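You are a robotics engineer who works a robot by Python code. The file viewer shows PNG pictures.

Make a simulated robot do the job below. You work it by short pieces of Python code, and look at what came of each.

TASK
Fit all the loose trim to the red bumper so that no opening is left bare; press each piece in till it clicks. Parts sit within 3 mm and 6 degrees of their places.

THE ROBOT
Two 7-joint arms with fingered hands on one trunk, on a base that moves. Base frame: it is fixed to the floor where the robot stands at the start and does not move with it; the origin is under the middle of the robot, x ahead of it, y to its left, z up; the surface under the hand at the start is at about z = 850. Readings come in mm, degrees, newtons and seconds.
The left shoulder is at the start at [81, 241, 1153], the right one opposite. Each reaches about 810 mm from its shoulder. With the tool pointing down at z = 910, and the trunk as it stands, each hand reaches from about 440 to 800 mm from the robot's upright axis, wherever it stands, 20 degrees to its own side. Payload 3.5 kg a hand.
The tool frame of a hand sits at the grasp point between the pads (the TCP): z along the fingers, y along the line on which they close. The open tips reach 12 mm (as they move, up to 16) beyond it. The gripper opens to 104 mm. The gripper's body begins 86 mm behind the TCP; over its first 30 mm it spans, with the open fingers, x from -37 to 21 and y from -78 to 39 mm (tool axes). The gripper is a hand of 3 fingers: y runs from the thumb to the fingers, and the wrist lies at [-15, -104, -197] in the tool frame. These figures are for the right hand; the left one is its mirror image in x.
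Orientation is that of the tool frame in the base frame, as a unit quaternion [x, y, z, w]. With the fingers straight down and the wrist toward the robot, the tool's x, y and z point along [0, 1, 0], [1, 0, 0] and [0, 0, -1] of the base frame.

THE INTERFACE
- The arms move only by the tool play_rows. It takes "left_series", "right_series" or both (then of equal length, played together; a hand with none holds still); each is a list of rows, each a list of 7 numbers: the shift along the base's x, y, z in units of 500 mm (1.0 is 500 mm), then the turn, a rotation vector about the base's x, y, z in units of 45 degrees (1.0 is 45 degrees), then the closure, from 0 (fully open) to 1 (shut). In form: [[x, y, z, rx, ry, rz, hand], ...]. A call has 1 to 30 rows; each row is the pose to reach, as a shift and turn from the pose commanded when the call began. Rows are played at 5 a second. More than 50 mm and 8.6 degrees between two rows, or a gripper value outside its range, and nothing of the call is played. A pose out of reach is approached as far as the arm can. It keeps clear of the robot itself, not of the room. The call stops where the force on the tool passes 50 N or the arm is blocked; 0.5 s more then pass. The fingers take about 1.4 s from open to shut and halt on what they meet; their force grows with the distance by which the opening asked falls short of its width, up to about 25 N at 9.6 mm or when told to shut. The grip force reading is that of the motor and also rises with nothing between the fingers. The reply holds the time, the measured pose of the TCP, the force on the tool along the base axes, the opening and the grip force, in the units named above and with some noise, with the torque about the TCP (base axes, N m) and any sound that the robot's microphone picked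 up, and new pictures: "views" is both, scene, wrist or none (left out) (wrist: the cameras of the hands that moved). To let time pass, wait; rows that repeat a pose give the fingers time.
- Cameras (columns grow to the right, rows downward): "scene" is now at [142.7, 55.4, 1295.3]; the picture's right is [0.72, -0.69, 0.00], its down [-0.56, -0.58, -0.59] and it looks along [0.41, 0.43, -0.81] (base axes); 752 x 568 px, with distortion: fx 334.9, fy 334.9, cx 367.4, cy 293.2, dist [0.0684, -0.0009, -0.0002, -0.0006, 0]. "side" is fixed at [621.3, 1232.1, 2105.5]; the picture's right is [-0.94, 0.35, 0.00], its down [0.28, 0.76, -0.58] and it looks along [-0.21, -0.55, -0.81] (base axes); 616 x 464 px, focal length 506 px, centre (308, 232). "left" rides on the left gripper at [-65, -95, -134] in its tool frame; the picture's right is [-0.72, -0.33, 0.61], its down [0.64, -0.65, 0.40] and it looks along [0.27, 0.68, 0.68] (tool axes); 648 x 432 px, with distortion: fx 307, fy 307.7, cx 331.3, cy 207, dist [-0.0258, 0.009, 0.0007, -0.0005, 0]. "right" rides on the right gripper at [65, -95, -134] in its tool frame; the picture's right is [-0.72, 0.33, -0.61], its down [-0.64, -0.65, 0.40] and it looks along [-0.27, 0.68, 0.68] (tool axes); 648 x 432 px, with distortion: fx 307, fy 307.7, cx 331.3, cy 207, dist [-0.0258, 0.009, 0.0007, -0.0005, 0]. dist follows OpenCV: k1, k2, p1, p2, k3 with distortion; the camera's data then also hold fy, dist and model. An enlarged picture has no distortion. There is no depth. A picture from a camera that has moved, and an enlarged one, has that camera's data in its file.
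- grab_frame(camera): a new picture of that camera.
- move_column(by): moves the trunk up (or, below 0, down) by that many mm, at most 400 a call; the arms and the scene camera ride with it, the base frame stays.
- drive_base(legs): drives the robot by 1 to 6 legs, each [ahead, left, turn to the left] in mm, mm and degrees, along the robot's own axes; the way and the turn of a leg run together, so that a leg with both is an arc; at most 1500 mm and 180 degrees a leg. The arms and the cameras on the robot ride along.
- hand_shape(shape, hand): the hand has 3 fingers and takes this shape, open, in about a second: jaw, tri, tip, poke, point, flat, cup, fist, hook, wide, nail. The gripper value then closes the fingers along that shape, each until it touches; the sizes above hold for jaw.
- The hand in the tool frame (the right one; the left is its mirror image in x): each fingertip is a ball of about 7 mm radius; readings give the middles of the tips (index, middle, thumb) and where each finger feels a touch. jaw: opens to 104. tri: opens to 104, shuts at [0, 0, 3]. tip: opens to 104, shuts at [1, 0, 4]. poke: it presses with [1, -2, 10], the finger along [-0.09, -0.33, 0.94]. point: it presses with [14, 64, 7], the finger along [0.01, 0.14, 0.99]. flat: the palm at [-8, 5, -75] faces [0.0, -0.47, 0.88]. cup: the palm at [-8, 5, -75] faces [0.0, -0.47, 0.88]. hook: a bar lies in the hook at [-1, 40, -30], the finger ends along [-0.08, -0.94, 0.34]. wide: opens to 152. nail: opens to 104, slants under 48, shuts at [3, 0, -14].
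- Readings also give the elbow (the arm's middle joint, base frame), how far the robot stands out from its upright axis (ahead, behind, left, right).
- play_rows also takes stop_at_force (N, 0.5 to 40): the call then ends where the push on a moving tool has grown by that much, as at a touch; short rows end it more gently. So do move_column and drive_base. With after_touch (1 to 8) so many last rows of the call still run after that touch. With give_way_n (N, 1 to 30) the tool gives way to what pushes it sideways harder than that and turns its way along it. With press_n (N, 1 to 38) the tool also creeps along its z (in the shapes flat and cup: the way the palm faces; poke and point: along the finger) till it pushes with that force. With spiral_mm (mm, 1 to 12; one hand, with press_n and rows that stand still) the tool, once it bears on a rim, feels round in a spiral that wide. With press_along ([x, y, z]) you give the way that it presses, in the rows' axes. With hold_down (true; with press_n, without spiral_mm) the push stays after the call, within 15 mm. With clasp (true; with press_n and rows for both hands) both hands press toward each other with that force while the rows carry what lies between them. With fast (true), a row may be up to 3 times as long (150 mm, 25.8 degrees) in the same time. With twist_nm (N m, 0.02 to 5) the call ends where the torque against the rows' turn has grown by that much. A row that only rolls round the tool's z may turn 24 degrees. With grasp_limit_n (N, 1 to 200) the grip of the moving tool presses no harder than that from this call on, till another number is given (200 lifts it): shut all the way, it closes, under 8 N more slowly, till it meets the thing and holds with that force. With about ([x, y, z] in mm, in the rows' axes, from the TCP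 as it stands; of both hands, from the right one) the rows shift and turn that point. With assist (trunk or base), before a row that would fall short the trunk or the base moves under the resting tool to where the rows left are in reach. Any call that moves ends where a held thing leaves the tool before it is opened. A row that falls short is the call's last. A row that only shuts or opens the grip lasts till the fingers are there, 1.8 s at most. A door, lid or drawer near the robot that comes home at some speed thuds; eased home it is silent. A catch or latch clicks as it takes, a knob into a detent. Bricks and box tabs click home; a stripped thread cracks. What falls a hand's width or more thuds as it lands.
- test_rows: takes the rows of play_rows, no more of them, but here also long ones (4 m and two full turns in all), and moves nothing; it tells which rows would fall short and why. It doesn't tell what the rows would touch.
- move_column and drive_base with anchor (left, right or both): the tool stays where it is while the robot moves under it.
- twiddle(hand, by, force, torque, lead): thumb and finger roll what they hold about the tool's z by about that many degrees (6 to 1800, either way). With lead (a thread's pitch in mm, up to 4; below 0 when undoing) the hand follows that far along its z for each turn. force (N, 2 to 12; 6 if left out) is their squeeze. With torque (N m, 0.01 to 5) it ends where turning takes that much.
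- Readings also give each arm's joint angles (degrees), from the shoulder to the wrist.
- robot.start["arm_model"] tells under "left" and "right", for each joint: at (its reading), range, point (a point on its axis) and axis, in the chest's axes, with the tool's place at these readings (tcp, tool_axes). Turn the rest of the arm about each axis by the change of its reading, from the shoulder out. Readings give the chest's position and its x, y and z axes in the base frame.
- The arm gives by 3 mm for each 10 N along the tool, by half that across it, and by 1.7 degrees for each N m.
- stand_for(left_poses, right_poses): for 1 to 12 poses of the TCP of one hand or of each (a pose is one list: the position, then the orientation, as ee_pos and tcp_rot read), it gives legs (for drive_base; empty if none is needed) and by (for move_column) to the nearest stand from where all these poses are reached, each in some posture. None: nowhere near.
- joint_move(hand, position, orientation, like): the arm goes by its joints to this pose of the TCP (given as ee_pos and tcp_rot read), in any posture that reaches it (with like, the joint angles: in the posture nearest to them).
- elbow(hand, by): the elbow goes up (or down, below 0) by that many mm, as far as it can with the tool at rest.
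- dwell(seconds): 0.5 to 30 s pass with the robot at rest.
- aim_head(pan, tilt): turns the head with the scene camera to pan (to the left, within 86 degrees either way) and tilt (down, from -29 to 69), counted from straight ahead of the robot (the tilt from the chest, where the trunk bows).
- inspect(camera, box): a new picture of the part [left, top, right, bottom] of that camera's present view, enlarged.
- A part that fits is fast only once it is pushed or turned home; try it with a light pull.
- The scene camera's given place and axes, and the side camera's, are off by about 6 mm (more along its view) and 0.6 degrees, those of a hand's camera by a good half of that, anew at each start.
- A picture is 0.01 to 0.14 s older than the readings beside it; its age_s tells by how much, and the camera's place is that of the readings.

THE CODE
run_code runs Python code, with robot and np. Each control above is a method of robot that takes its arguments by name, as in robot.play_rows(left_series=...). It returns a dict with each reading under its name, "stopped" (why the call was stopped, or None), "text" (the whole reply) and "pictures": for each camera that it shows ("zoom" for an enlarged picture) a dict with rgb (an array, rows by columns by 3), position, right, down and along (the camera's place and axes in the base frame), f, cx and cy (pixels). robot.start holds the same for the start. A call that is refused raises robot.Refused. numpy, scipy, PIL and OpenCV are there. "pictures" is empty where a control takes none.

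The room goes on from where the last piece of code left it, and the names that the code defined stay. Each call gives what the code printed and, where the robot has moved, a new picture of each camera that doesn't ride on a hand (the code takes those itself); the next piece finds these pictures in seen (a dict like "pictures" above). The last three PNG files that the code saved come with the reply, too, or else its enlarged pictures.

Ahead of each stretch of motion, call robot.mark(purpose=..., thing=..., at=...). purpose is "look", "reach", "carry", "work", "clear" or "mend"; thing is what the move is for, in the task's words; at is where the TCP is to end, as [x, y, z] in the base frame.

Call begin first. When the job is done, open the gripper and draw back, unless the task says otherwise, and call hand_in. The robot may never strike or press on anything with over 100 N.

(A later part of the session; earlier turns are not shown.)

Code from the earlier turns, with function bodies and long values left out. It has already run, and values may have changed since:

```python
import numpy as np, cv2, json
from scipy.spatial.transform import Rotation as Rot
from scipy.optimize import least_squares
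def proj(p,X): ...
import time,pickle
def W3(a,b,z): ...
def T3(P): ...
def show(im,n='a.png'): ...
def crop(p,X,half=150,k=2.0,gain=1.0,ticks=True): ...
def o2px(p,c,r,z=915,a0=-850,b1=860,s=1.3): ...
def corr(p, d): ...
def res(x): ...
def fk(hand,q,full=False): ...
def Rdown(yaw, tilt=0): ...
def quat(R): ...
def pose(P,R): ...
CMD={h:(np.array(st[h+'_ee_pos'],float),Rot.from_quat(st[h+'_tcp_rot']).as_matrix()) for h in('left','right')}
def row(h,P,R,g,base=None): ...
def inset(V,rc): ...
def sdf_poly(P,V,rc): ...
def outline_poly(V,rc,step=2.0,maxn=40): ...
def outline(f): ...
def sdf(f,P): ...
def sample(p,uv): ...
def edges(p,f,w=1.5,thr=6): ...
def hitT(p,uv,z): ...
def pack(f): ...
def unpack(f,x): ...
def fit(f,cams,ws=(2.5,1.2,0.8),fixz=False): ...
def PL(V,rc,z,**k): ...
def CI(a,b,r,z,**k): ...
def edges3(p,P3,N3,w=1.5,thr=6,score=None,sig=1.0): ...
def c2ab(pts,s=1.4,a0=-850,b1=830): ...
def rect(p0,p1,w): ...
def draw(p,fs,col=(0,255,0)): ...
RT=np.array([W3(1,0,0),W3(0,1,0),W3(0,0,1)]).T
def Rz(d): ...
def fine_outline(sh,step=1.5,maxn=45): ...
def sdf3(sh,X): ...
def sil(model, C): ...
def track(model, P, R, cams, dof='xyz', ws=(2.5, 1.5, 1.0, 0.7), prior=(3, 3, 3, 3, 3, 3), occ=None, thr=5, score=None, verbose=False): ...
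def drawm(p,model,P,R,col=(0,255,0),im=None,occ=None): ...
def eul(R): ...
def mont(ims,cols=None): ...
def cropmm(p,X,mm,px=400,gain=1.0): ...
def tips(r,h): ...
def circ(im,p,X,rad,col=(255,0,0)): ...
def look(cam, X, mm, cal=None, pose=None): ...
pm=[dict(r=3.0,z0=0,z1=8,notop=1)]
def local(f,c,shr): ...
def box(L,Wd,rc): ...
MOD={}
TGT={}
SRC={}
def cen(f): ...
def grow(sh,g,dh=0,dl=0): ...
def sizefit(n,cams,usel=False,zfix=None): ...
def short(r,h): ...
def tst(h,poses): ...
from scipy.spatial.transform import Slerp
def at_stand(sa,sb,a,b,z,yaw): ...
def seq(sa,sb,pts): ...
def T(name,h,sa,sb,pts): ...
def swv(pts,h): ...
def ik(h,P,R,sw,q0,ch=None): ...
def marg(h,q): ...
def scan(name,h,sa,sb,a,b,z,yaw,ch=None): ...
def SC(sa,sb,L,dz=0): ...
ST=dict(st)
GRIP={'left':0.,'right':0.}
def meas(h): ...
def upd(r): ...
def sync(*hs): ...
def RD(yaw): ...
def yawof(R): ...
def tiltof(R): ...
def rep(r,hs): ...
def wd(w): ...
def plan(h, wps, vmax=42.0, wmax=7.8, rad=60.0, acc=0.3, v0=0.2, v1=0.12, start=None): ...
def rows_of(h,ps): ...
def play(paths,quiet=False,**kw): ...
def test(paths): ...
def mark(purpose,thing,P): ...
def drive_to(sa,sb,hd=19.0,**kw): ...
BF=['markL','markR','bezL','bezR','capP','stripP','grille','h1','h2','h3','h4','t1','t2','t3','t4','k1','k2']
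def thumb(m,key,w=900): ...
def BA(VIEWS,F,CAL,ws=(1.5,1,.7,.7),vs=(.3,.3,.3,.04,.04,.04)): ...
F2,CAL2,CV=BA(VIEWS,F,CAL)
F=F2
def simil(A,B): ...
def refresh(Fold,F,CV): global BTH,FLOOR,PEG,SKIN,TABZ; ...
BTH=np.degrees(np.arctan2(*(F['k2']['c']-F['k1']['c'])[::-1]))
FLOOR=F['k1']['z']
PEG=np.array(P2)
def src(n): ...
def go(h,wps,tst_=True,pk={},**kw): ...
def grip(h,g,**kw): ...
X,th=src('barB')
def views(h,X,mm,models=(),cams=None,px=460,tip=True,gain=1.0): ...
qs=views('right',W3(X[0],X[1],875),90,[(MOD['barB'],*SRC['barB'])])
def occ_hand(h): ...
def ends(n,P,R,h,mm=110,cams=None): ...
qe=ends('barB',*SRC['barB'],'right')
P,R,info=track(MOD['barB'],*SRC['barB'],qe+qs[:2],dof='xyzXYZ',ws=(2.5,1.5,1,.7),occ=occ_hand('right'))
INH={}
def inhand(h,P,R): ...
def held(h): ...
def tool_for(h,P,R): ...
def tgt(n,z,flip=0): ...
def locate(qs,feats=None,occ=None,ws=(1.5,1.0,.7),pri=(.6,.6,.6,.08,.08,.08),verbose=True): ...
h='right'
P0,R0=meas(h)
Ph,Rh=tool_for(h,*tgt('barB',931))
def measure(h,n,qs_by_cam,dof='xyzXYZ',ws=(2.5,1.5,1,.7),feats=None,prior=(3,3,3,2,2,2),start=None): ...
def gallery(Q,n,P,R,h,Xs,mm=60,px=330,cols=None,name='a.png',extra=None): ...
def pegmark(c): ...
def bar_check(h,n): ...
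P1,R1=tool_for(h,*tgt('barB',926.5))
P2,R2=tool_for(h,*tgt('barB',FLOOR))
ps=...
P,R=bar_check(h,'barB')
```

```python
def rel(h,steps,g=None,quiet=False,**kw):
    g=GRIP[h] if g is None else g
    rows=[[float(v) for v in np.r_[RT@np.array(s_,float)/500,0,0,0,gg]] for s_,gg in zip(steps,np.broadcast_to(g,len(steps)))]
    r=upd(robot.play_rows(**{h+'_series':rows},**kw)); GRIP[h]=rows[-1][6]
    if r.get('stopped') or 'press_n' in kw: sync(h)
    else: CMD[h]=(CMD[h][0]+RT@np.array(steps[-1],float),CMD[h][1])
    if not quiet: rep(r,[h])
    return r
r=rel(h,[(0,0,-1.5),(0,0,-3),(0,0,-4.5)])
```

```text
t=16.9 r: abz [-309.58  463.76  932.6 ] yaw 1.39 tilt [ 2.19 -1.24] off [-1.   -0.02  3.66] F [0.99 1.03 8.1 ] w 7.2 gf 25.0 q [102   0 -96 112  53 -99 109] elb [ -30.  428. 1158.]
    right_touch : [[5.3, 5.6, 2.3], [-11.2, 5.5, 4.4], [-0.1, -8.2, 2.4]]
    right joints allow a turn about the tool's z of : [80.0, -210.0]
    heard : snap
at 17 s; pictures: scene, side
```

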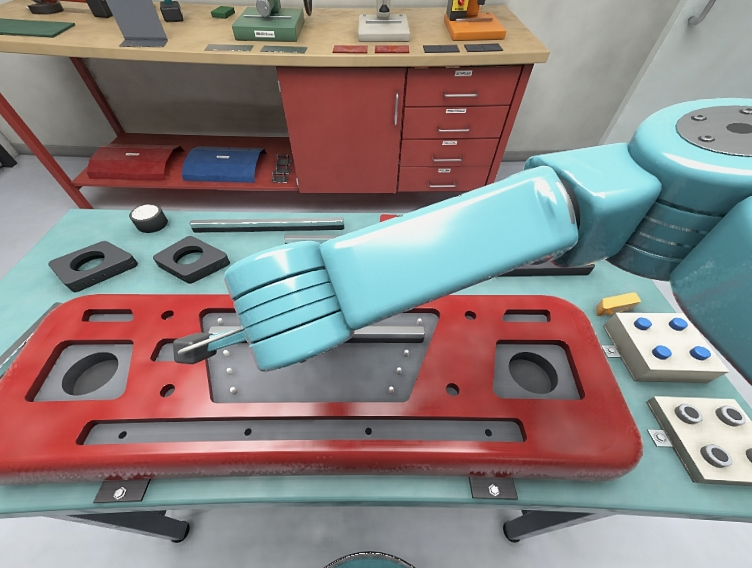

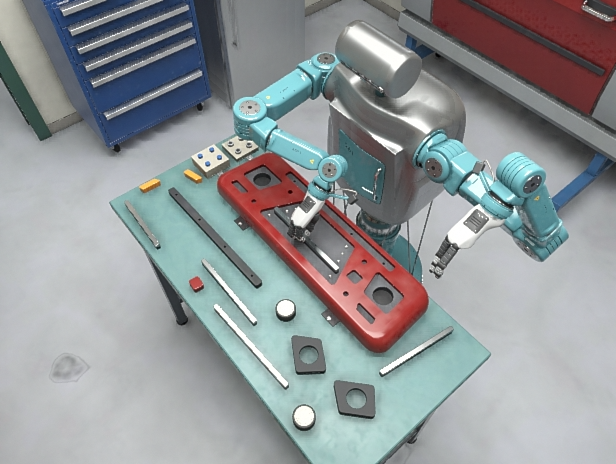

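```python
r=rel(h,[(0,0,-1.5),(0,0,-3)])
P,R=bar_check(h,'barB')
```

```text
t=17.5 r: abz [-311.55  463.27  932.3 ] yaw 1.48 tilt [ 2.35 -1.26] off [-2.97 -0.5   6.36] F [ 0.74  1.54 11.8 ] w 7.6 gf 24.9 q [102   0 -96 112  53 -99 109] elb [ -30.  428. 1158.]
    right_touch : [[5.9, 5.9, 3.2], [-13.3, 6.2, 3.6], [0.3, -7.9, 3.3]]
    right joints allow a turn about the tool's z of : [80.0, -210.0]
  locate S [ 0.02  0.02  0.07  0.   -0.01 -0.01] n 118 inl 113
  locate R [-0.09 -0.1  -0.21  0.   -0.   -0.01] n 52 inl 51
barB [-314.01  462.97  912.25] rot [ 0.31 -0.09  0.41] to target [-0.07  0.03  0.12] {'n': [28, 68, 78, 68, 71], 'inl': 249, 'err': 0.21, 'moved': array([ 1.64, -0.41,  0.85, -0.58, -0.29,  0.01])}
at 18 s; pictures: scene, side, a.png
```

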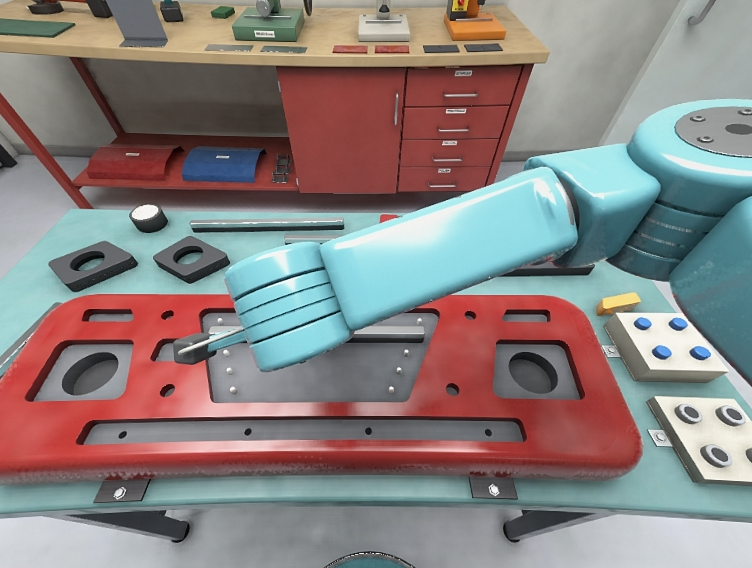

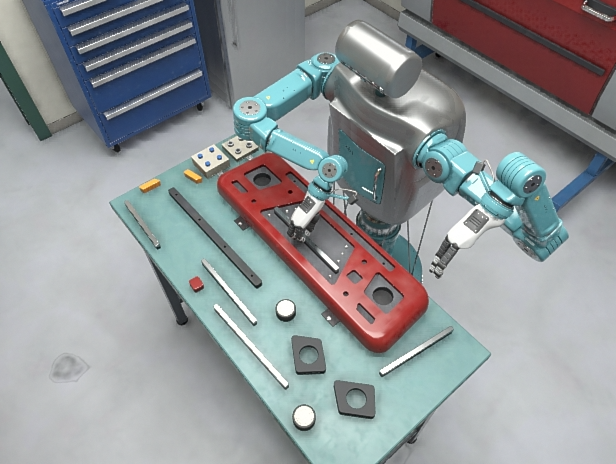

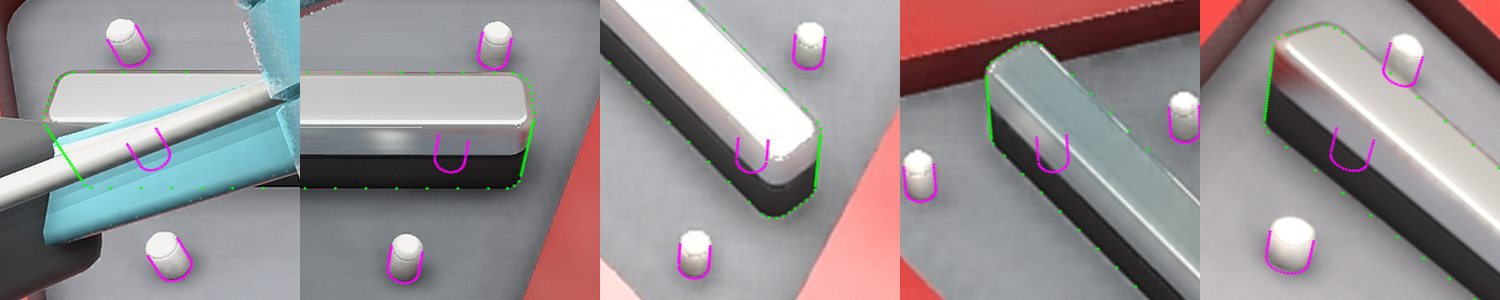

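```python
r=rel(h,[(0,0,4),(0,0,7),(0,0,8.5)])
```

```text
t=18.3 r: abz [-310.74  464.68  934.  ] yaw 1.48 tilt [ 2.   -1.37] off [-2.16  0.91 -0.44] F [-0.15  3.86 -3.7 ] w 7.6 gf 24.8 q [102   0 -96 112  53 -99 109] elb [ -30.  428. 1158.]
    right_touch : [[6.1, 5.9, 3.4], [-13.5, 5.2, 3.3], [-0.1, -7.6, 2.9]]
    right joints allow a turn about the tool's z of : [80.0, -210.0]
at 18 s; pictures: scene, side
```

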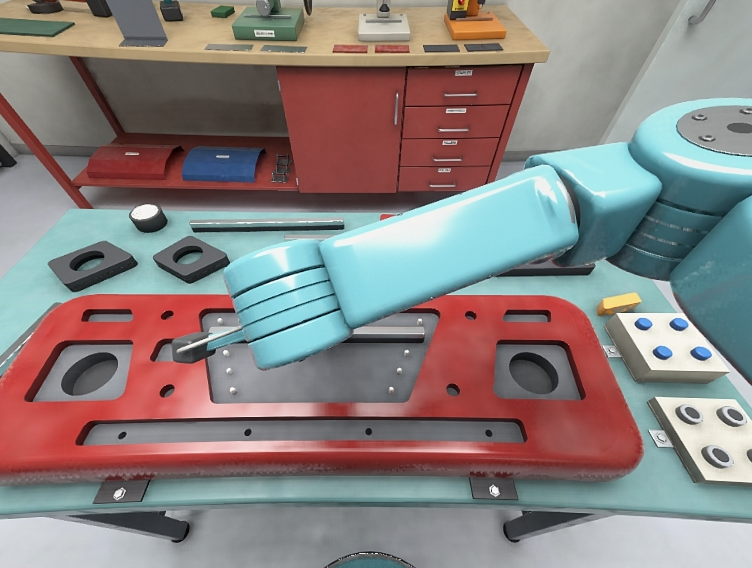

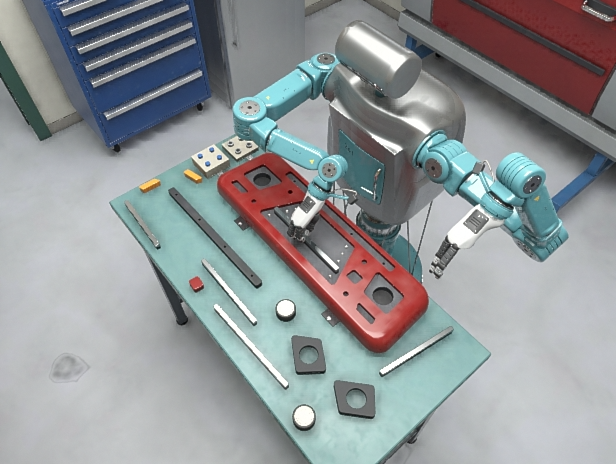

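```python
def soft(h,gain=0.5):
    P,R=meas(h); Pc,Rc=CMD[h]
    CMD[h]=(Pc+gain*(P-Pc),Rot.from_rotvec(gain*Rot.from_matrix(R@Rc.T).as_rotvec()).as_matrix()@Rc)
def go(h,wps,pre=(),pk={},gain=0.5,post=None,**kw):
    if gain: soft(h,gain)
    pre=[(CMD[h][0]+RT@np.array(d,float),CMD[h][1],g) for d,g in pre]
    g0=GRIP[h]
    if pre: GRIP[h]=pre[-1][2]
    ps=pre+plan(h,wps,start=pre[-1][:2] if pre else None,**pk); GRIP[h]=g0
    if post: ps+=post
    r=robot.test_rows(**{h+'_series':rows_of(h,ps[:30])})
    if short(r,h)!='ok': print('NOT PLAYED',short(r,h)); return None
    return play({h:ps},**kw)
DONE={'barB'}
def refind(n,h,cams=None,mm=None,name='a.png'):
    P,R=SRC[n]; oc=occ_hand(h)
    if 'bar' in n or n=='strip':
        qs=ends(n,P,R,h,cams=cams); L=MOD[n][0]['V'][1,0]-14; Xs=[P+R@[s_*L,0,10] for s_ in(-1,1)]*(len(qs)//2); gm=60
    else:
        gm=mm or 100; qs=[look(c,P+[0,0,10],gm) for c in cams or('scene','side',h)]; Xs=[P+[0,0,10]]*len(qs)
    P2,R2,info=track(MOD[n],P,R,qs,dof='xy' if 'r' in MOD[n][0] else 'xyZ',ws=(2.5,1.5,1,.7),occ=oc); print('refind',n,T3(P2),eul(R2)[2].round(2),info)
    gallery(qs,n,P2,R2,h,Xs,mm=gm,px=260,name=name); return P2,R2
X,th=src('barC'); P0=CMD[h][0]
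mark('clear','grille bar',P0+[0,0,30])
r=rel(h,[(0,0,-1.5)],g=wd(24),quiet=True)
mark('reach','grille bar',W3(X[0],X[1],900))
r=go(h,[(CMD[h][0]+[0,0,38],None,wd(28)),(W3(X[0],X[1]-5,965),RD(th),wd(34)),(W3(X[0],X[1],900),None,None)],pk=dict(rad=[25,50],vmax=36))
P,R=refind('barC',h)
```

```text
t=21.8 r: abz [-281.5   717.01  899.8 ] yaw 0.54 tilt [ 0.17 -0.44] off [ 1.11 -0.15 -0.2 ] F [-0.41 -0.28  0.6 ] w 35.1 gf 0.0 q [ 94  -7 -93  45  55 -64  61] elb [ -66.  420. 1123.]
    right joints allow a turn about the tool's z of : [20.0, -50.0]
refind barC [-282.69  717.3   852.5 ] 0.39 {'n': [81, 82, 90, 45], 'inl': 261, 'err': 0.16, 'moved': array([-0.08,  0.15,  0.  ,  0.  ,  0.  , -0.04])}
at 22 s; pictures: scene, side, a.png
```

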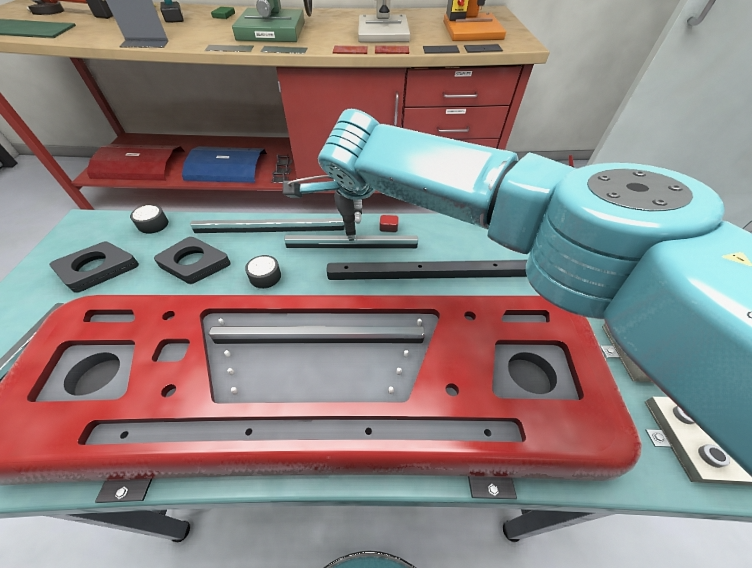

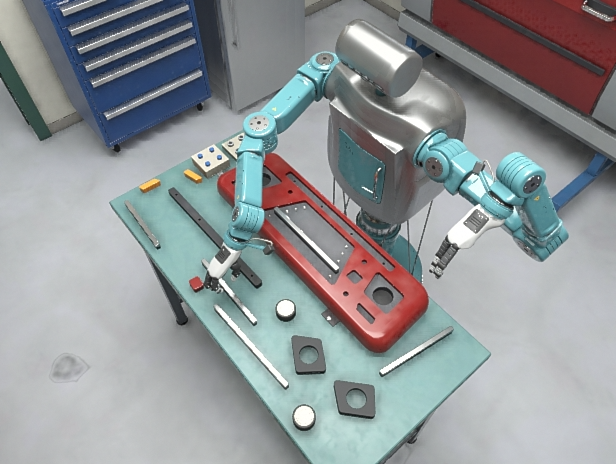

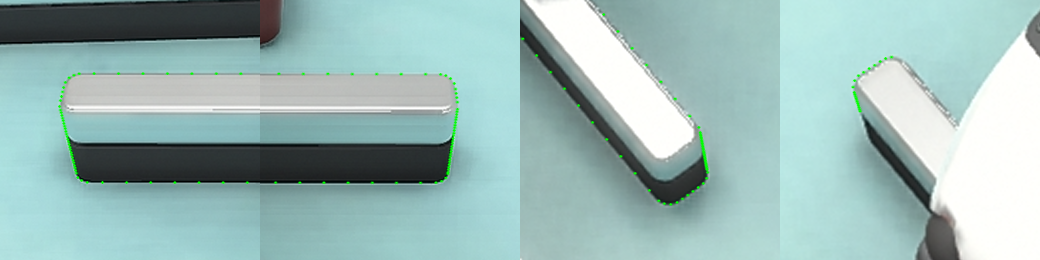

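```python
def pick(h,n,z,dx=0,yaw=None,w=None,close=1.0,lab='',**kw):
    X,th=src(n); Rt=RD(th if yaw is None else yaw); Pt=W3(X[0],X[1],z)-Rt@[dx,0,0]
    mark('reach',lab,Pt); soft(h,.5)
    ps=plan(h,[(Pt,Rt,None if w is None else wd(w))],vmax=22,v0=.4,v1=.2); ps.append((Pt,Rt,close))
    r=play({h:ps},**kw); p,r_=SRC[n]; INH[h]=(Rt.T@(p-Pt),Rt.T@r_); print('tips',ST[h+'_fingertips']); return r
SRC['barC']=(P,R)
r=pick(h,'barC',873.8,w=28,lab='grille bar')
def carry(h,n,zb,lab,top=980,flip=0,rad=(55,22),via=None,vmax=38):
    P0,R0=CMD[h]; Ph,Rh=tool_for(h,*tgt(n,zb,flip)); mark('carry',lab,Ph)
    wps=[(np.r_[P0[:2],top],R0)]+(via or [])+[(np.r_[Ph[:2],top],Rh),(Ph,Rh)]
    rr=[rad[0]]+[80]*len(via or [])+[rad[1]]
    return go(h,wps,pk=dict(rad=rr,vmax=vmax),gain=0.3)
if ST[h+'_grip_width']>4:
    r=carry(h,'barC',931,'grille bar',top=985); P,R=bar_check(h,'barC')
```

```text
t=24.2 r: abz [-283.5  715.8  874.4] yaw 0.47 tilt [-0.32  0.05] off [-0.81 -1.51  0.6 ] F [ 0.66 -0.23  0.3 ] w 8.4 gf 25.3 q [ 91  -8 -93  42  54 -61  60] elb [ -74.  416. 1109.]
    right_touch : [[11.3, 4.8, 3.4], [-11.7, 9.1, 3.6], [-0.3, -9.0, 2.8]]
    right joints allow a turn about the tool's z of : [20.0, -50.0]
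tips [[10.9, 8.5, 2.6], [-11.4, 13.5, 3.9], [-1.1, -11.9, 3.0]]
t=27.5 r: abz [-313.99  436.82  952.1 ] yaw 0.54 tilt [ 0.2  -0.28] off [-0.04 -1.2  -0.2 ] F [ 0.73  0.59 -0.2 ] w 7.3 gf 24.6 q [106  -1 -95 114  60 -99 115] elb [ -38.  425. 1184.]
    right_touch : [[5.2, 7.0, 3.6], [-11.0, 7.9, 2.9], [-2.5, -5.8, 2.0]]
    right joints allow a turn about the tool's z of : [80.0, -230.0]
  locate S [ 0.09  0.14 -0.02  0.01 -0.01  0.  ] n 159 inl 154
  locate R [ 0.2   0.16 -1.36  0.09  0.05 -0.03] n 95 inl 90
barC [-315.13  436.79  931.31] rot [0.79 0.69 0.93] to target [  1.17   1.23 -18.94] {'n': [9, 13, 52, 33, 51], 'inl': 118, 'err': 0.4, 'moved': array([-1.24, -0.11,  0.5 ,  0.58,  0.98,  0.38])}
at 28 s; pictures: scene, side, a.png
```

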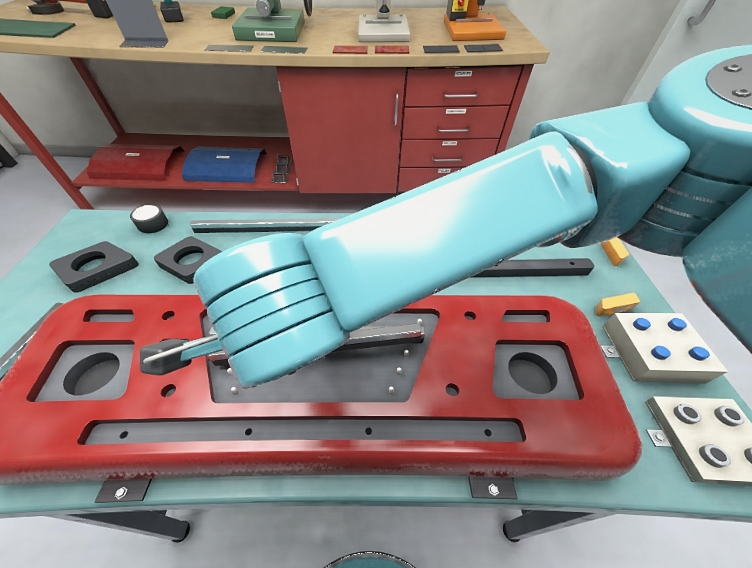

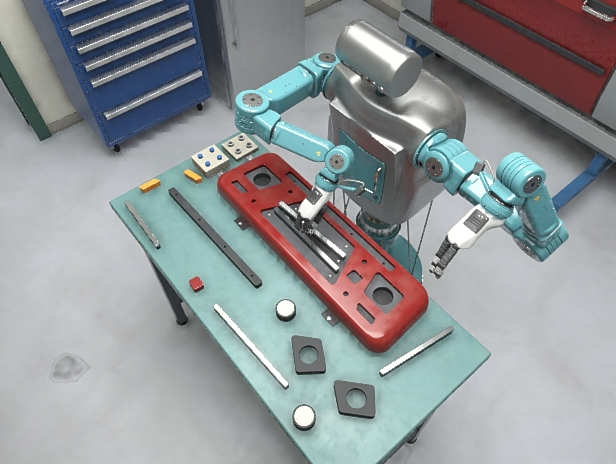

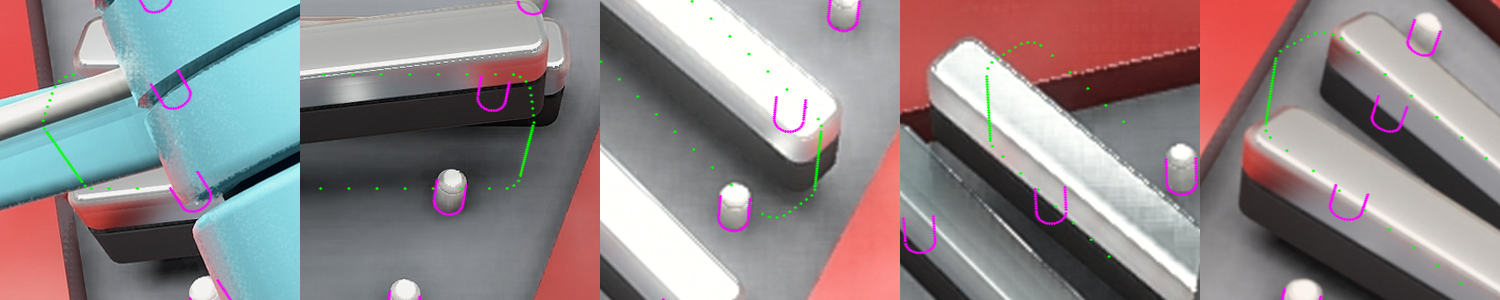

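```python
def escore(model,P,R,cams,occ=None,samples=None):
    s=0
    for p in cams:
        q,n,t=sil(model,R.T@(p['position']-P)); Q=P+q@R.T
        uv,L,ok,tt=edges3(p,Q,n@R.T,0.6,5)
        if occ is not None: ok&=~occ(Q,p['position'])
        s+=(ok&(np.abs(tt)<0.3)).sum()
    return s
def multi(n,P,R,Q,oc,starts,dof='xyzXYZ',prior=(5,5,5,3,5,5),ws=(3,2,1.2,.7)):
    res=[]
    for d in starts:
        d=np.array(d,float); P1=P+RT@d[:3];R1=Rot.from_rotvec(RT@np.radians(d[3:])).as_matrix()@R
        P2,R2,info=track(MOD[n],P1,R1,Q,dof=dof,ws=ws,occ=oc,prior=prior); res.append((info['inl'],P2,R2,info))
    res.sort(key=lambda x:-x[0]); print('inliers',[x[0] for x in res][:8]); return res[0][1:]
def grabQ(h,n):
    P,R=held(h); qe=ends(n,P,R,h,mm=120); L=MOD[n][0]['V'][1,0]-14; Xs=[P+R@[s_*L,0,3] for s_ in(-1,1)]
    qh=[look(h,Xs[0 if h=='right' else 1],130)]; oc=occ_hand(h)
    return locate(qe[:2],occ=oc)+[dict(q,**{k:CV[1][k] for k in('position','right','down','along')}) for q in qe[2:]]+locate(qh,occ=oc)
def bar_check(h,n,starts=None,Q=None):
    global LASTQ
    Q=Q or grabQ(h,n); LASTQ=Q; P,R=held(h); oc=occ_hand(h)
    P,R,info=multi(n,P,R,Q,oc,starts or [(0,0,0,0,0,0)]); INH[h]=inhand(h,P,R)
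    print(n,T3(P),'rot',eul(R),'to target',TGT[n]-T3(P),info); L=MOD[n][0]['V'][1,0]-14
    Xs=[P+R@[s_*L,0,3] for s_ in(-1,1)]; gallery(Q,n,P,R,h,Xs+Xs+[Xs[0 if h=='right' else 1]],cols=5,px=300,extra=pegmark); return P,R
P,R=bar_check(h,'barC',starts=[(0,0,0,0,ry,rz) for ry in(-3,-1,1) for rz in(2,4,6,8)])
```

```text
locate S [ 0.09  0.19 -0.07  0.01 -0.01 -0.  ] n 170 inl 164
  locate R [ 0.56  0.21 -1.64  0.05  0.02 -0.03] n 103 inl 99
inliers [181, 153, 149, 147, 145, 139, 139, 139]
barC [-311.43  437.09  930.51] rot [-2.46 -3.03  5.72] to target [ -2.53   0.93 -18.15] {'n': [27, 54, 65, 48, 45], 'inl': 181, 'err': 0.5, 'moved': array([ 3.7 ,  0.3 , -0.79, -3.01, -1.02,  0.63])}
at 28 s; pictures: a.png
```

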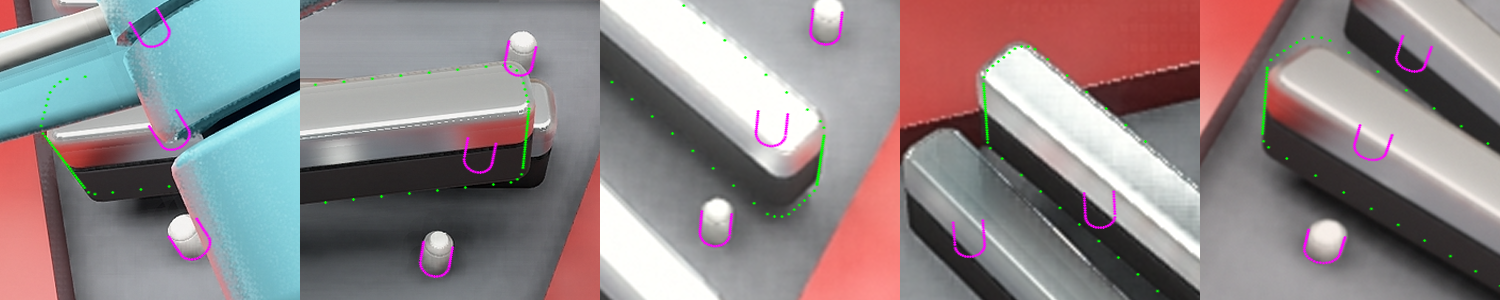

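```python
P,R=bar_check(h,'barC',starts=[(0,db,dz,2,-np.degrees(-dz/120),np.degrees(-db/120)) for db in(0,-1,-2,-3) for dz in(-1.5,0,1.5)],Q=LASTQ)
P,R=bar_check(h,'barC',starts=[(0,0,0,rx,0,0) for rx in(-3,0,3)],Q=LASTQ)
print(ST[h+'_fingertips'],INH[h][0])
```

```text
inliers [267, 266, 264, 264, 263, 263, 263, 262]
barC [-310.04  436.34  930.78] rot [-3.65 -3.06  6.24] to target [ -3.92   1.68 -18.42] {'n': [34, 69, 60, 71, 71], 'inl': 267, 'err': 0.3, 'moved': array([ 1.39,  0.26, -1.23, -3.18, -0.88, -0.01])}
inliers [268, 267, 264]
barC [-310.04  436.35  930.78] rot [-3.62 -3.06  6.24] to target [ -3.92   1.67 -18.41] {'n': [34, 68, 60, 71, 71], 'inl': 268, 'err': 0.29, 'moved': array([ 0.  ,  0.  , -0.01,  0.02,  0.  ,  0.  ])}
[[6.8, 10.7, 4.6], [-11.4, 13.5, 3.9], [-2.2, -11.5, 3.0]] [-3.84 -0.59 21.34]
at 28 s; pictures: a.png
```

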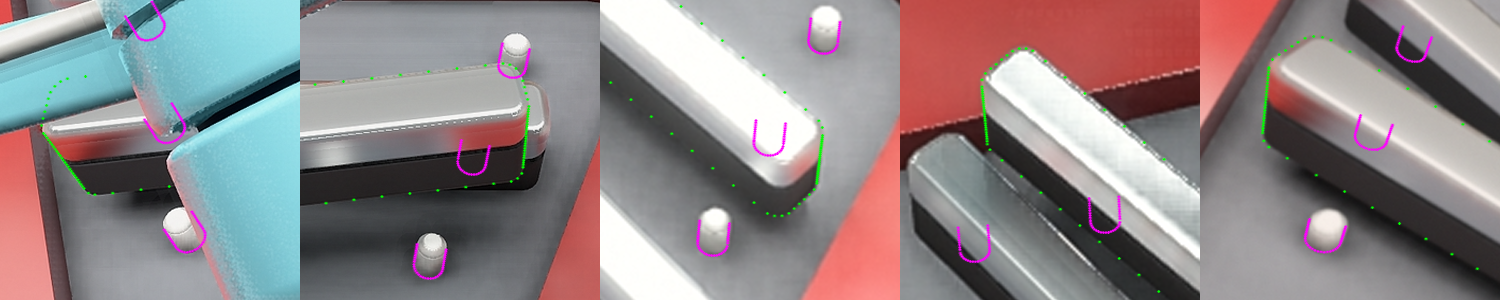

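```python
def adjust(h,n,zb,steps=2,flip=0,lift=0):
    sync(h); P0,R0=CMD[h]; P1,R1=tool_for(h,*tgt(n,zb,flip)); sl=Slerp([0,1],Rot.from_matrix([R0,R1]))
    return [(P0+(P1-P0)*t+[0,0,lift*np.sin(np.pi*t)],sl(t).as_matrix(),GRIP[h]) for t in np.arange(1,steps+1)/steps]
ps=adjust(h,'barC',929,steps=4,lift=3); mark('carry','grille bar',ps[-1][0]); r=play({h:ps})
P,R=bar_check(h,'barC',starts=[(0,0,0,0,ry,0) for ry in(0,1.5,3)])
```

```text
t=28.9 r: abz [-318.33  438.95  952.2 ] yaw -5.36 tilt [3.51 3.22] off [-1.65  1.41  1.69] F [ 0.19 -0.07 -0.2 ] w 6.7 gf 25.1 q [ 105   -3  -96  115   57 -102  123] elb [ -47.  425. 1179.]
    right_touch : [[6.9, 7.1, 3.6], [-11.8, 8.9, 4.3], [-0.8, -5.2, 2.6]]
    right joints allow a turn about the tool's z of : [60.0, -90.0]
  locate S [ 0.02  0.18 -0.03  0.01 -0.01 -0.  ] n 138 inl 129
  locate R [-0.13 -0.21 -0.09  0.02  0.   -0.1 ] n 96 inl 93
inliers [85, 82, 68]
barC [-315.26  436.41  930.27] rot [-18.45   0.07  -0.31] to target [  1.31   1.61 -17.91] {'n': [0, 40, 21, 34, 25], 'inl': 85, 'err': 0.5, 'moved': array([  0.5 ,  -2.92,  -0.39, -18.19,  -0.41,  -0.57])}
at 29 s; pictures: scene, side, a.png
```

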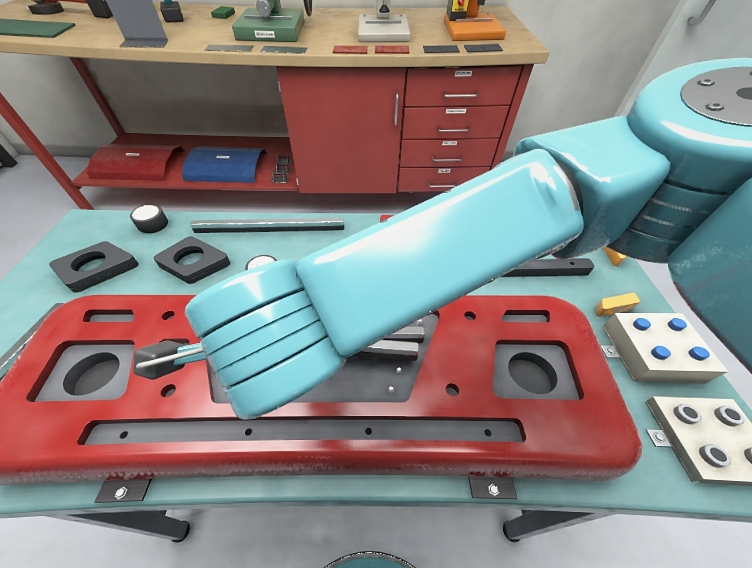

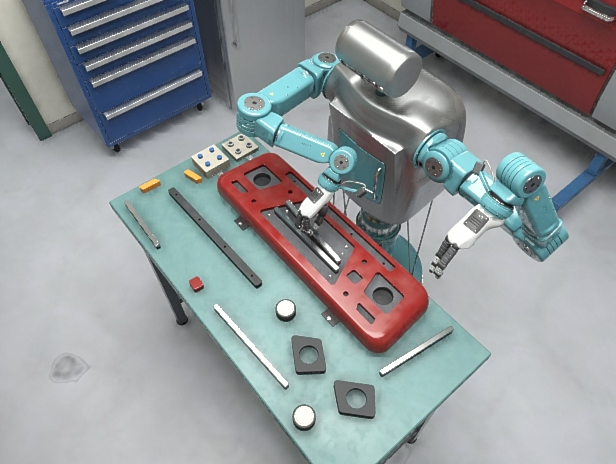

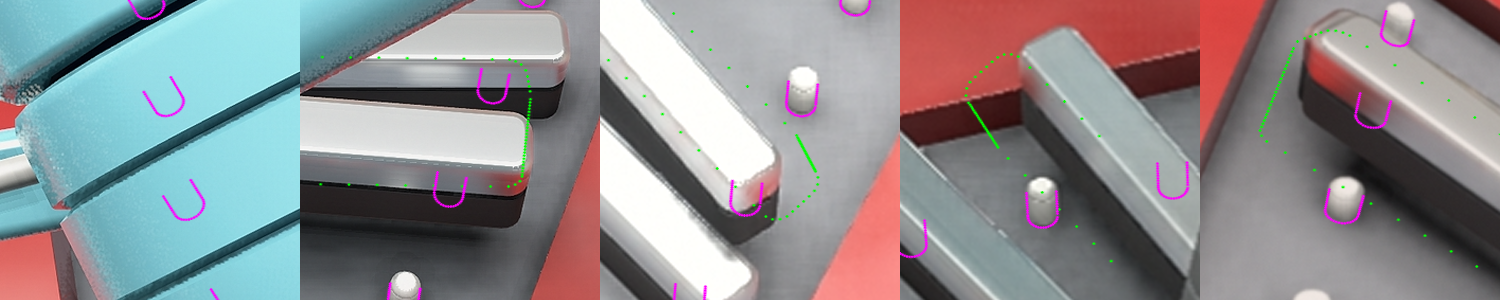

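```python
def search(model,P,R,Q,oc,rng,N=40000,K=8,blur=0.7,seed=0):
    rs=np.random.RandomState(seed); data=[]
    for p in Q:
        q,n,t=sil(model,R.T@(p['position']-P)); Qw=P+q@R.T; u=proj(p,Qw); H,W=p['rgb'].shape[:2]
        k=(u[:,0]>15)&(u[:,0]<W-15)&(u[:,1]>15)&(u[:,1]<H-15)
        if oc is not None: k&=~oc(Qw,p['position'])
        if k.sum()<5: continue
        q,t,Qw,u=q[k],t[k],Qw[k],u[k]; dt=proj(p,Qw+.1*t@R.T)-u; n2=np.c_[-dt[:,1],dt[:,0]]; n2/=np.linalg.norm(n2,axis=1)[:,None]
        J=np.stack([(proj(p,Qw+RT[:,i]*.1)-u)/.1 for i in range(3)]+[(proj(p,Qw+np.cross(RT[:,i]*np.radians(.1),Qw-P))-u)/.1 for i in range(3)],-1)
        ppm=p['f']/np.dot(Qw.mean(0)-p['position'],p['along']); sg=max(1,blur*ppm)
        im=np.sqrt(cv2.GaussianBlur(p['rgb'].astype(np.float32),(0,0),sg)+8)*12
        gx=cv2.Sobel(im,-1,1,0,ksize=3)/8*sg;gy=cv2.Sobel(im,-1,0,1,ksize=3)/8*sg
        T_=np.stack([(gx*gx).sum(-1),(gx*gy).sum(-1),(gy*gy).sum(-1)],-1); data.append((u,J,n2,T_))
    def score(D):
        s=np.zeros(len(D))
        for u,J,n2,T_ in data:
            uv=u[None]+np.einsum('pij,dj->dpi',J,D); x=np.clip(np.round(uv[...,0]).astype(int),0,T_.shape[1]-1); y=np.clip(np.round(uv[...,1]).astype(int),0,T_.shape[0]-1)
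            t=T_[y,x]; a,b=n2[:,0],n2[:,1]
            gn=np.sqrt(np.maximum(t[...,0]*a*a+2*t[...,1]*a*b+t[...,2]*b*b,0)); gt=np.sqrt(np.maximum(t[...,0]*b*b-2*t[...,1]*a*b+t[...,2]*a*a,0))
            s+=np.tanh(np.maximum(gn-gt,0)/14).sum(1)
        return s
    rng=np.array(rng,float); D=rs.uniform(-1,1,(N,6))*rng; S=np.concatenate([score(D[i:i+5000]) for i in range(0,N,5000)])
    D=D[np.argsort(-S)[:150]]; S=np.sort(S)[::-1][:150]
    for sc in (.2,.15,.1,.1,.06,.04):
        C=(D[:,None]+rs.randn(len(D),30,6)*rng*sc*(rs.rand(len(D),30,6)<.6)).clip(-1.3*rng,1.3*rng); s=score(C.reshape(-1,6)).reshape(len(D),30); j=s.argmax(1); i=np.arange(len(D)); b=s[i,j]>S
        D[b]=C[i,j][b];S[b]=s[i,j][b]
    o=np.argsort(-S); out=[]
    for i in o:
        if all(np.abs((D[i]-d)/(rng+1e-6)).max()>.2 for d in out): out.append(D[i])
        if len(out)>=K: break
    return out
def bar_check(h,n,Q=None,rng=(5,5,4,4,4,6),around=None):
    global LASTQ
    Q=Q or grabQ(h,n); LASTQ=Q; P,R=around or held(h); oc=occ_hand(h)
    P,R,info=multi(n,P,R,Q,oc,[np.zeros(6)]+search(MOD[n],P,R,Q,oc,rng,K=5),ws=(1.5,1,.7),prior=(3,3,3,2,3,3)); INH[h]=inhand(h,P,R)
    L=MOD[n][0]['V'][1,0]-14; e=[T3(P+R@[s_*L,0,0]) for s_ in(-1,1)]; Pt,Rt=tgt(n,FLOOR); e0=[T3(Pt+Rt@[s_*L,0,0]) for s_ in(-1,1)]
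    if abs(eul(R)[2])>90: e=e[::-1]
    print(n,T3(P),'rot',eul(R),'ends off target',e[0]-e0[0],e[1]-e0[1],info['n'],info['inl'],info['err'])
    Xs=[P+R@[s_*L,0,3] for s_ in(-1,1)]; gallery(Q,n,P,R,h,Xs+Xs+[Xs[0 if h=='right' else 1]],cols=5,px=300,extra=pegmark); return P,R
t=time.time(); P,R=bar_check(h,'barC',Q=LASTQ,around=tgt('barC',930)); print(time.time()-t,ST[h+'_fingertips'],INH[h][0],ST[h+'_moment'])
```

```text
inliers [227, 227, 226, 225, 224, 54]
barC [-315.27  438.46  929.15] rot [-0.04 -0.05 -4.44] ends off target [-0.97 10.14 16.68] [-1.66 -9.27 16.88] [0, 62, 67, 61, 66] 227 0.24
5.201960802078247 [[6.8, 10.7, 4.6], [-11.7, 12.0, 4.2], [-1.0, -10.6, 3.6]] [-4.51 -1.49 22.77] [0.01, 0.03, 0.05]
at 29 s; pictures: a.png
```

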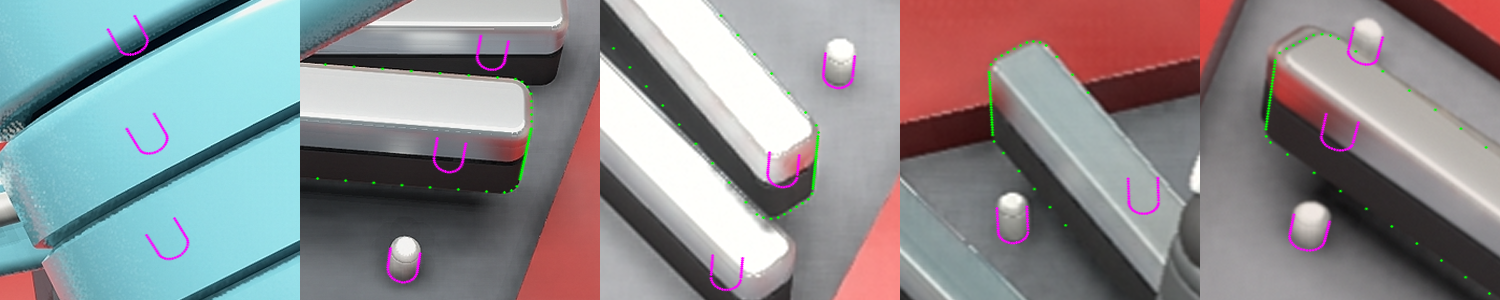

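```python
ps=adjust(h,'barC',927.5,steps=4,flip=0.4); mark('carry','grille bar',ps[-1][0]); r=play({h:ps}); print(ST[h+'_fingertips'])
P,R=bar_check(h,'barC')
```

```text
t=30.0 r: abz [-315.27  438.32  948.6 ] yaw -0.20 tilt [3.27 3.31] off [ 1.76  0.1  -1.96] F [ 0.32  0.31 -1.4 ] w 6.6 gf 25.1 q [105   0 -96 118  55 -99 119] elb [ -35.  428. 1176.]
    right_touch : [[7.2, 7.5, 3.9], [-11.1, 6.3, 2.2], [1.8, -6.6, 3.0]]
    right joints allow a turn about the tool's z of : [70.0, -260.0]
[[6.4, 12.1, 4.4], [-12.2, 11.3, 3.6], [-0.1, -11.1, 3.9]]
  locate S [ 0.11  0.11 -0.04 -0.   -0.01  0.01] n 141 inl 139
  locate R [ 0.48  0.04 -2.33  0.02  0.03 -0.13] n 103 inl 99
inliers [259, 258, 258, 257, 257, 72]
barC [-314.06  437.94  927.48] rot [ 0.04 -0.05 -4.63] ends off target [ 0.27 10.01 15.01] [ -0.48 -10.16  15.22] [40, 54, 75, 57, 62] 259 0.25
at 30 s; pictures: scene, side, a.png
```

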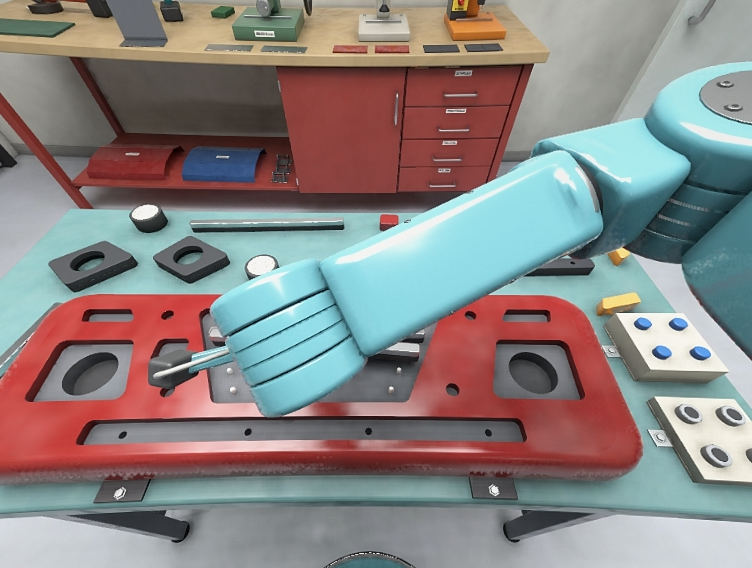

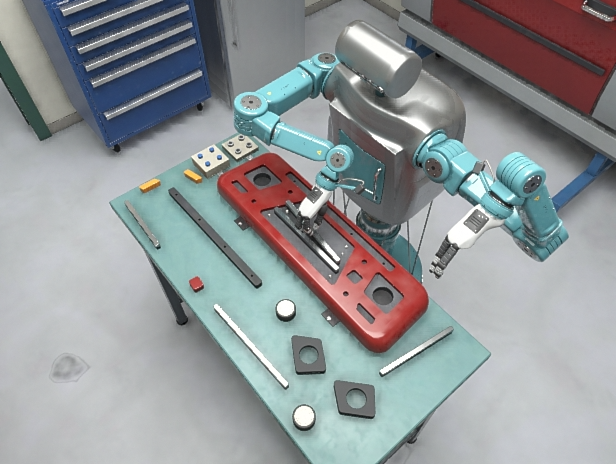

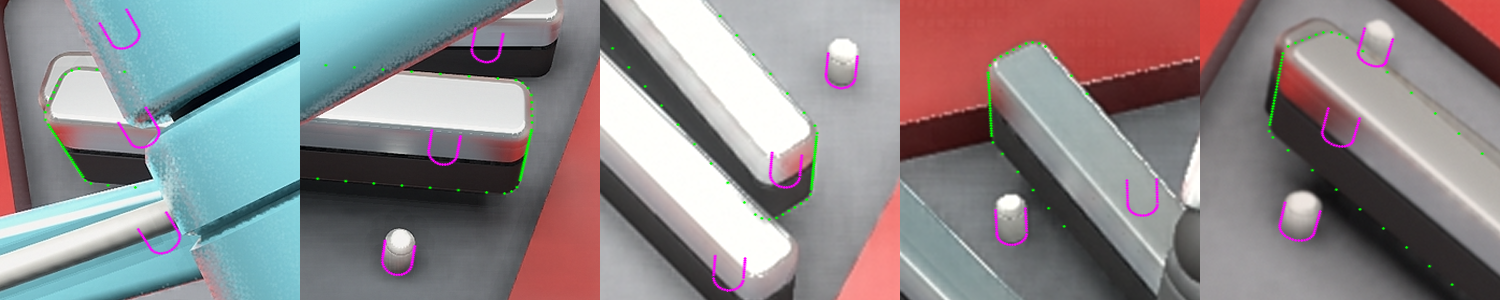

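```python
ps=adjust(h,'barC',927.5,steps=3,flip=0.5); mark('carry','grille bar',ps[-1][0]); r=play({h:ps}); print(ST[h+'_fingertips'],ST[h+'_moment'])
P,R=bar_check(h,'barC')
```

```text
t=30.9 r: abz [-315.5   437.98  947.8 ] yaw 5.09 tilt [2.96 3.48] off [-0.32 -0.32 -0.82] F [-0.45 -0.69 -0.2 ] w 6.5 gf 24.9 q [105   2 -96 119  53 -96 114] elb [ -21.  427. 1174.]
    right_touch : [[7.8, 8.9, 4.1], [-11.1, 6.2, 2.7], [1.8, -7.1, 3.7]]
    right joints allow a turn about the tool's z of : [70.0, -250.0]
[[6.4, 12.1, 4.4], [-12.0, 9.3, 2.7], [-0.1, -11.1, 3.9]] [0.01, -0.01, -0.01]
  locate S [-0.04  0.01  0.09 -0.   -0.01 -0.  ] n 156 inl 148
  locate R [-0.52  0.08 -1.2   0.    0.17 -0.05] n 118 inl 113
inliers [282, 282, 282, 282, 281, 70]
barC [-314.31  438.03  926.9 ] rot [ 1.07 -1.2  -2.4 ] ends off target [-0.23  5.59 12.1 ] [-0.47 -5.56 16.96] [50, 46, 77, 63, 75] 282 0.24
at 31 s; pictures: scene, side, a.png
```

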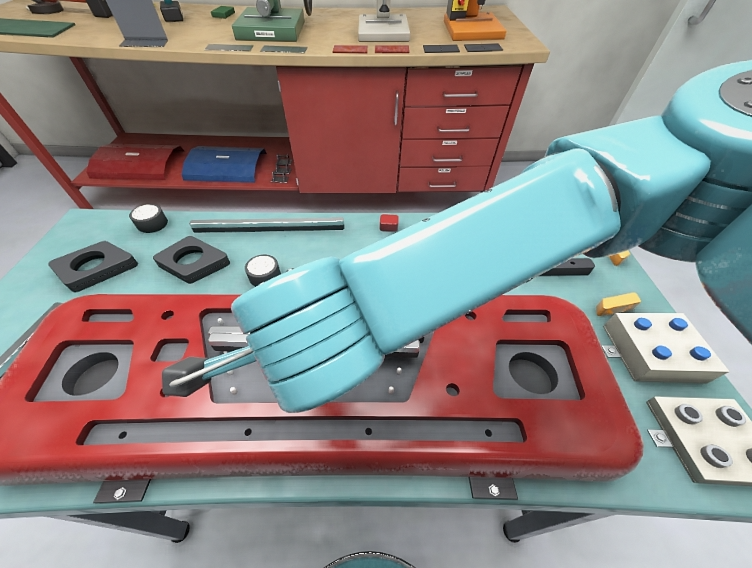

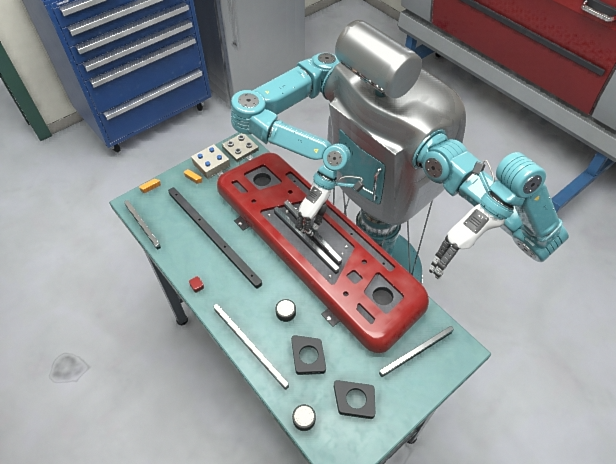

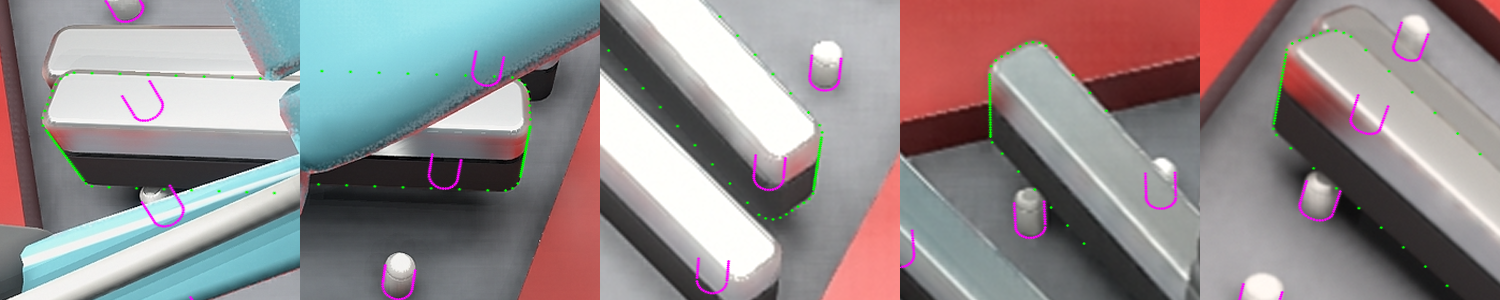

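```python
ps=adjust(h,'barC',927,steps=3,lift=1); mark('carry','grille bar',ps[-1][0]); r=play({h:ps}); print(ST[h+'_fingertips'],ST[h+'_moment'])
P,R=bar_check(h,'barC')
```

```text
t=31.8 r: abz [-316.39  436.91  949.6 ] yaw 7.75 tilt [1.65 5.21] off [-1.69 -1.39  1.68] F [-0.66  0.23 -0.9 ] w 6.6 gf 24.9 q [105   4 -96 120  53 -93 112] elb [  -8.  430. 1174.]
    right_touch : [[6.5, 8.2, 3.4], [-10.7, 5.8, 3.2], [0.9, -6.8, 3.5]]
    right joints allow a turn about the tool's z of : [80.0, -250.0]
[[6.4, 12.1, 4.4], [-12.0, 9.3, 2.7], [-0.1, -11.1, 3.9]] [-0.04, -0.02, 0.01]
  locate S [-0.03  0.12  0.04  0.01 -0.   -0.  ] n 176 inl 175
  locate R [-1.04 -0.   -0.85 -0.12  0.04 -0.03] n 146 inl 142
inliers [266, 266, 266, 265, 265, 265]
barC [-314.54  437.57  928.22] rot [-0.93  0.48  0.65] ends off target [-0.58 -1.03 16.82] [-0.6   0.13 14.89] [55, 39, 61, 62, 71] 266 0.26
at 32 s; pictures: scene, side, a.png
```

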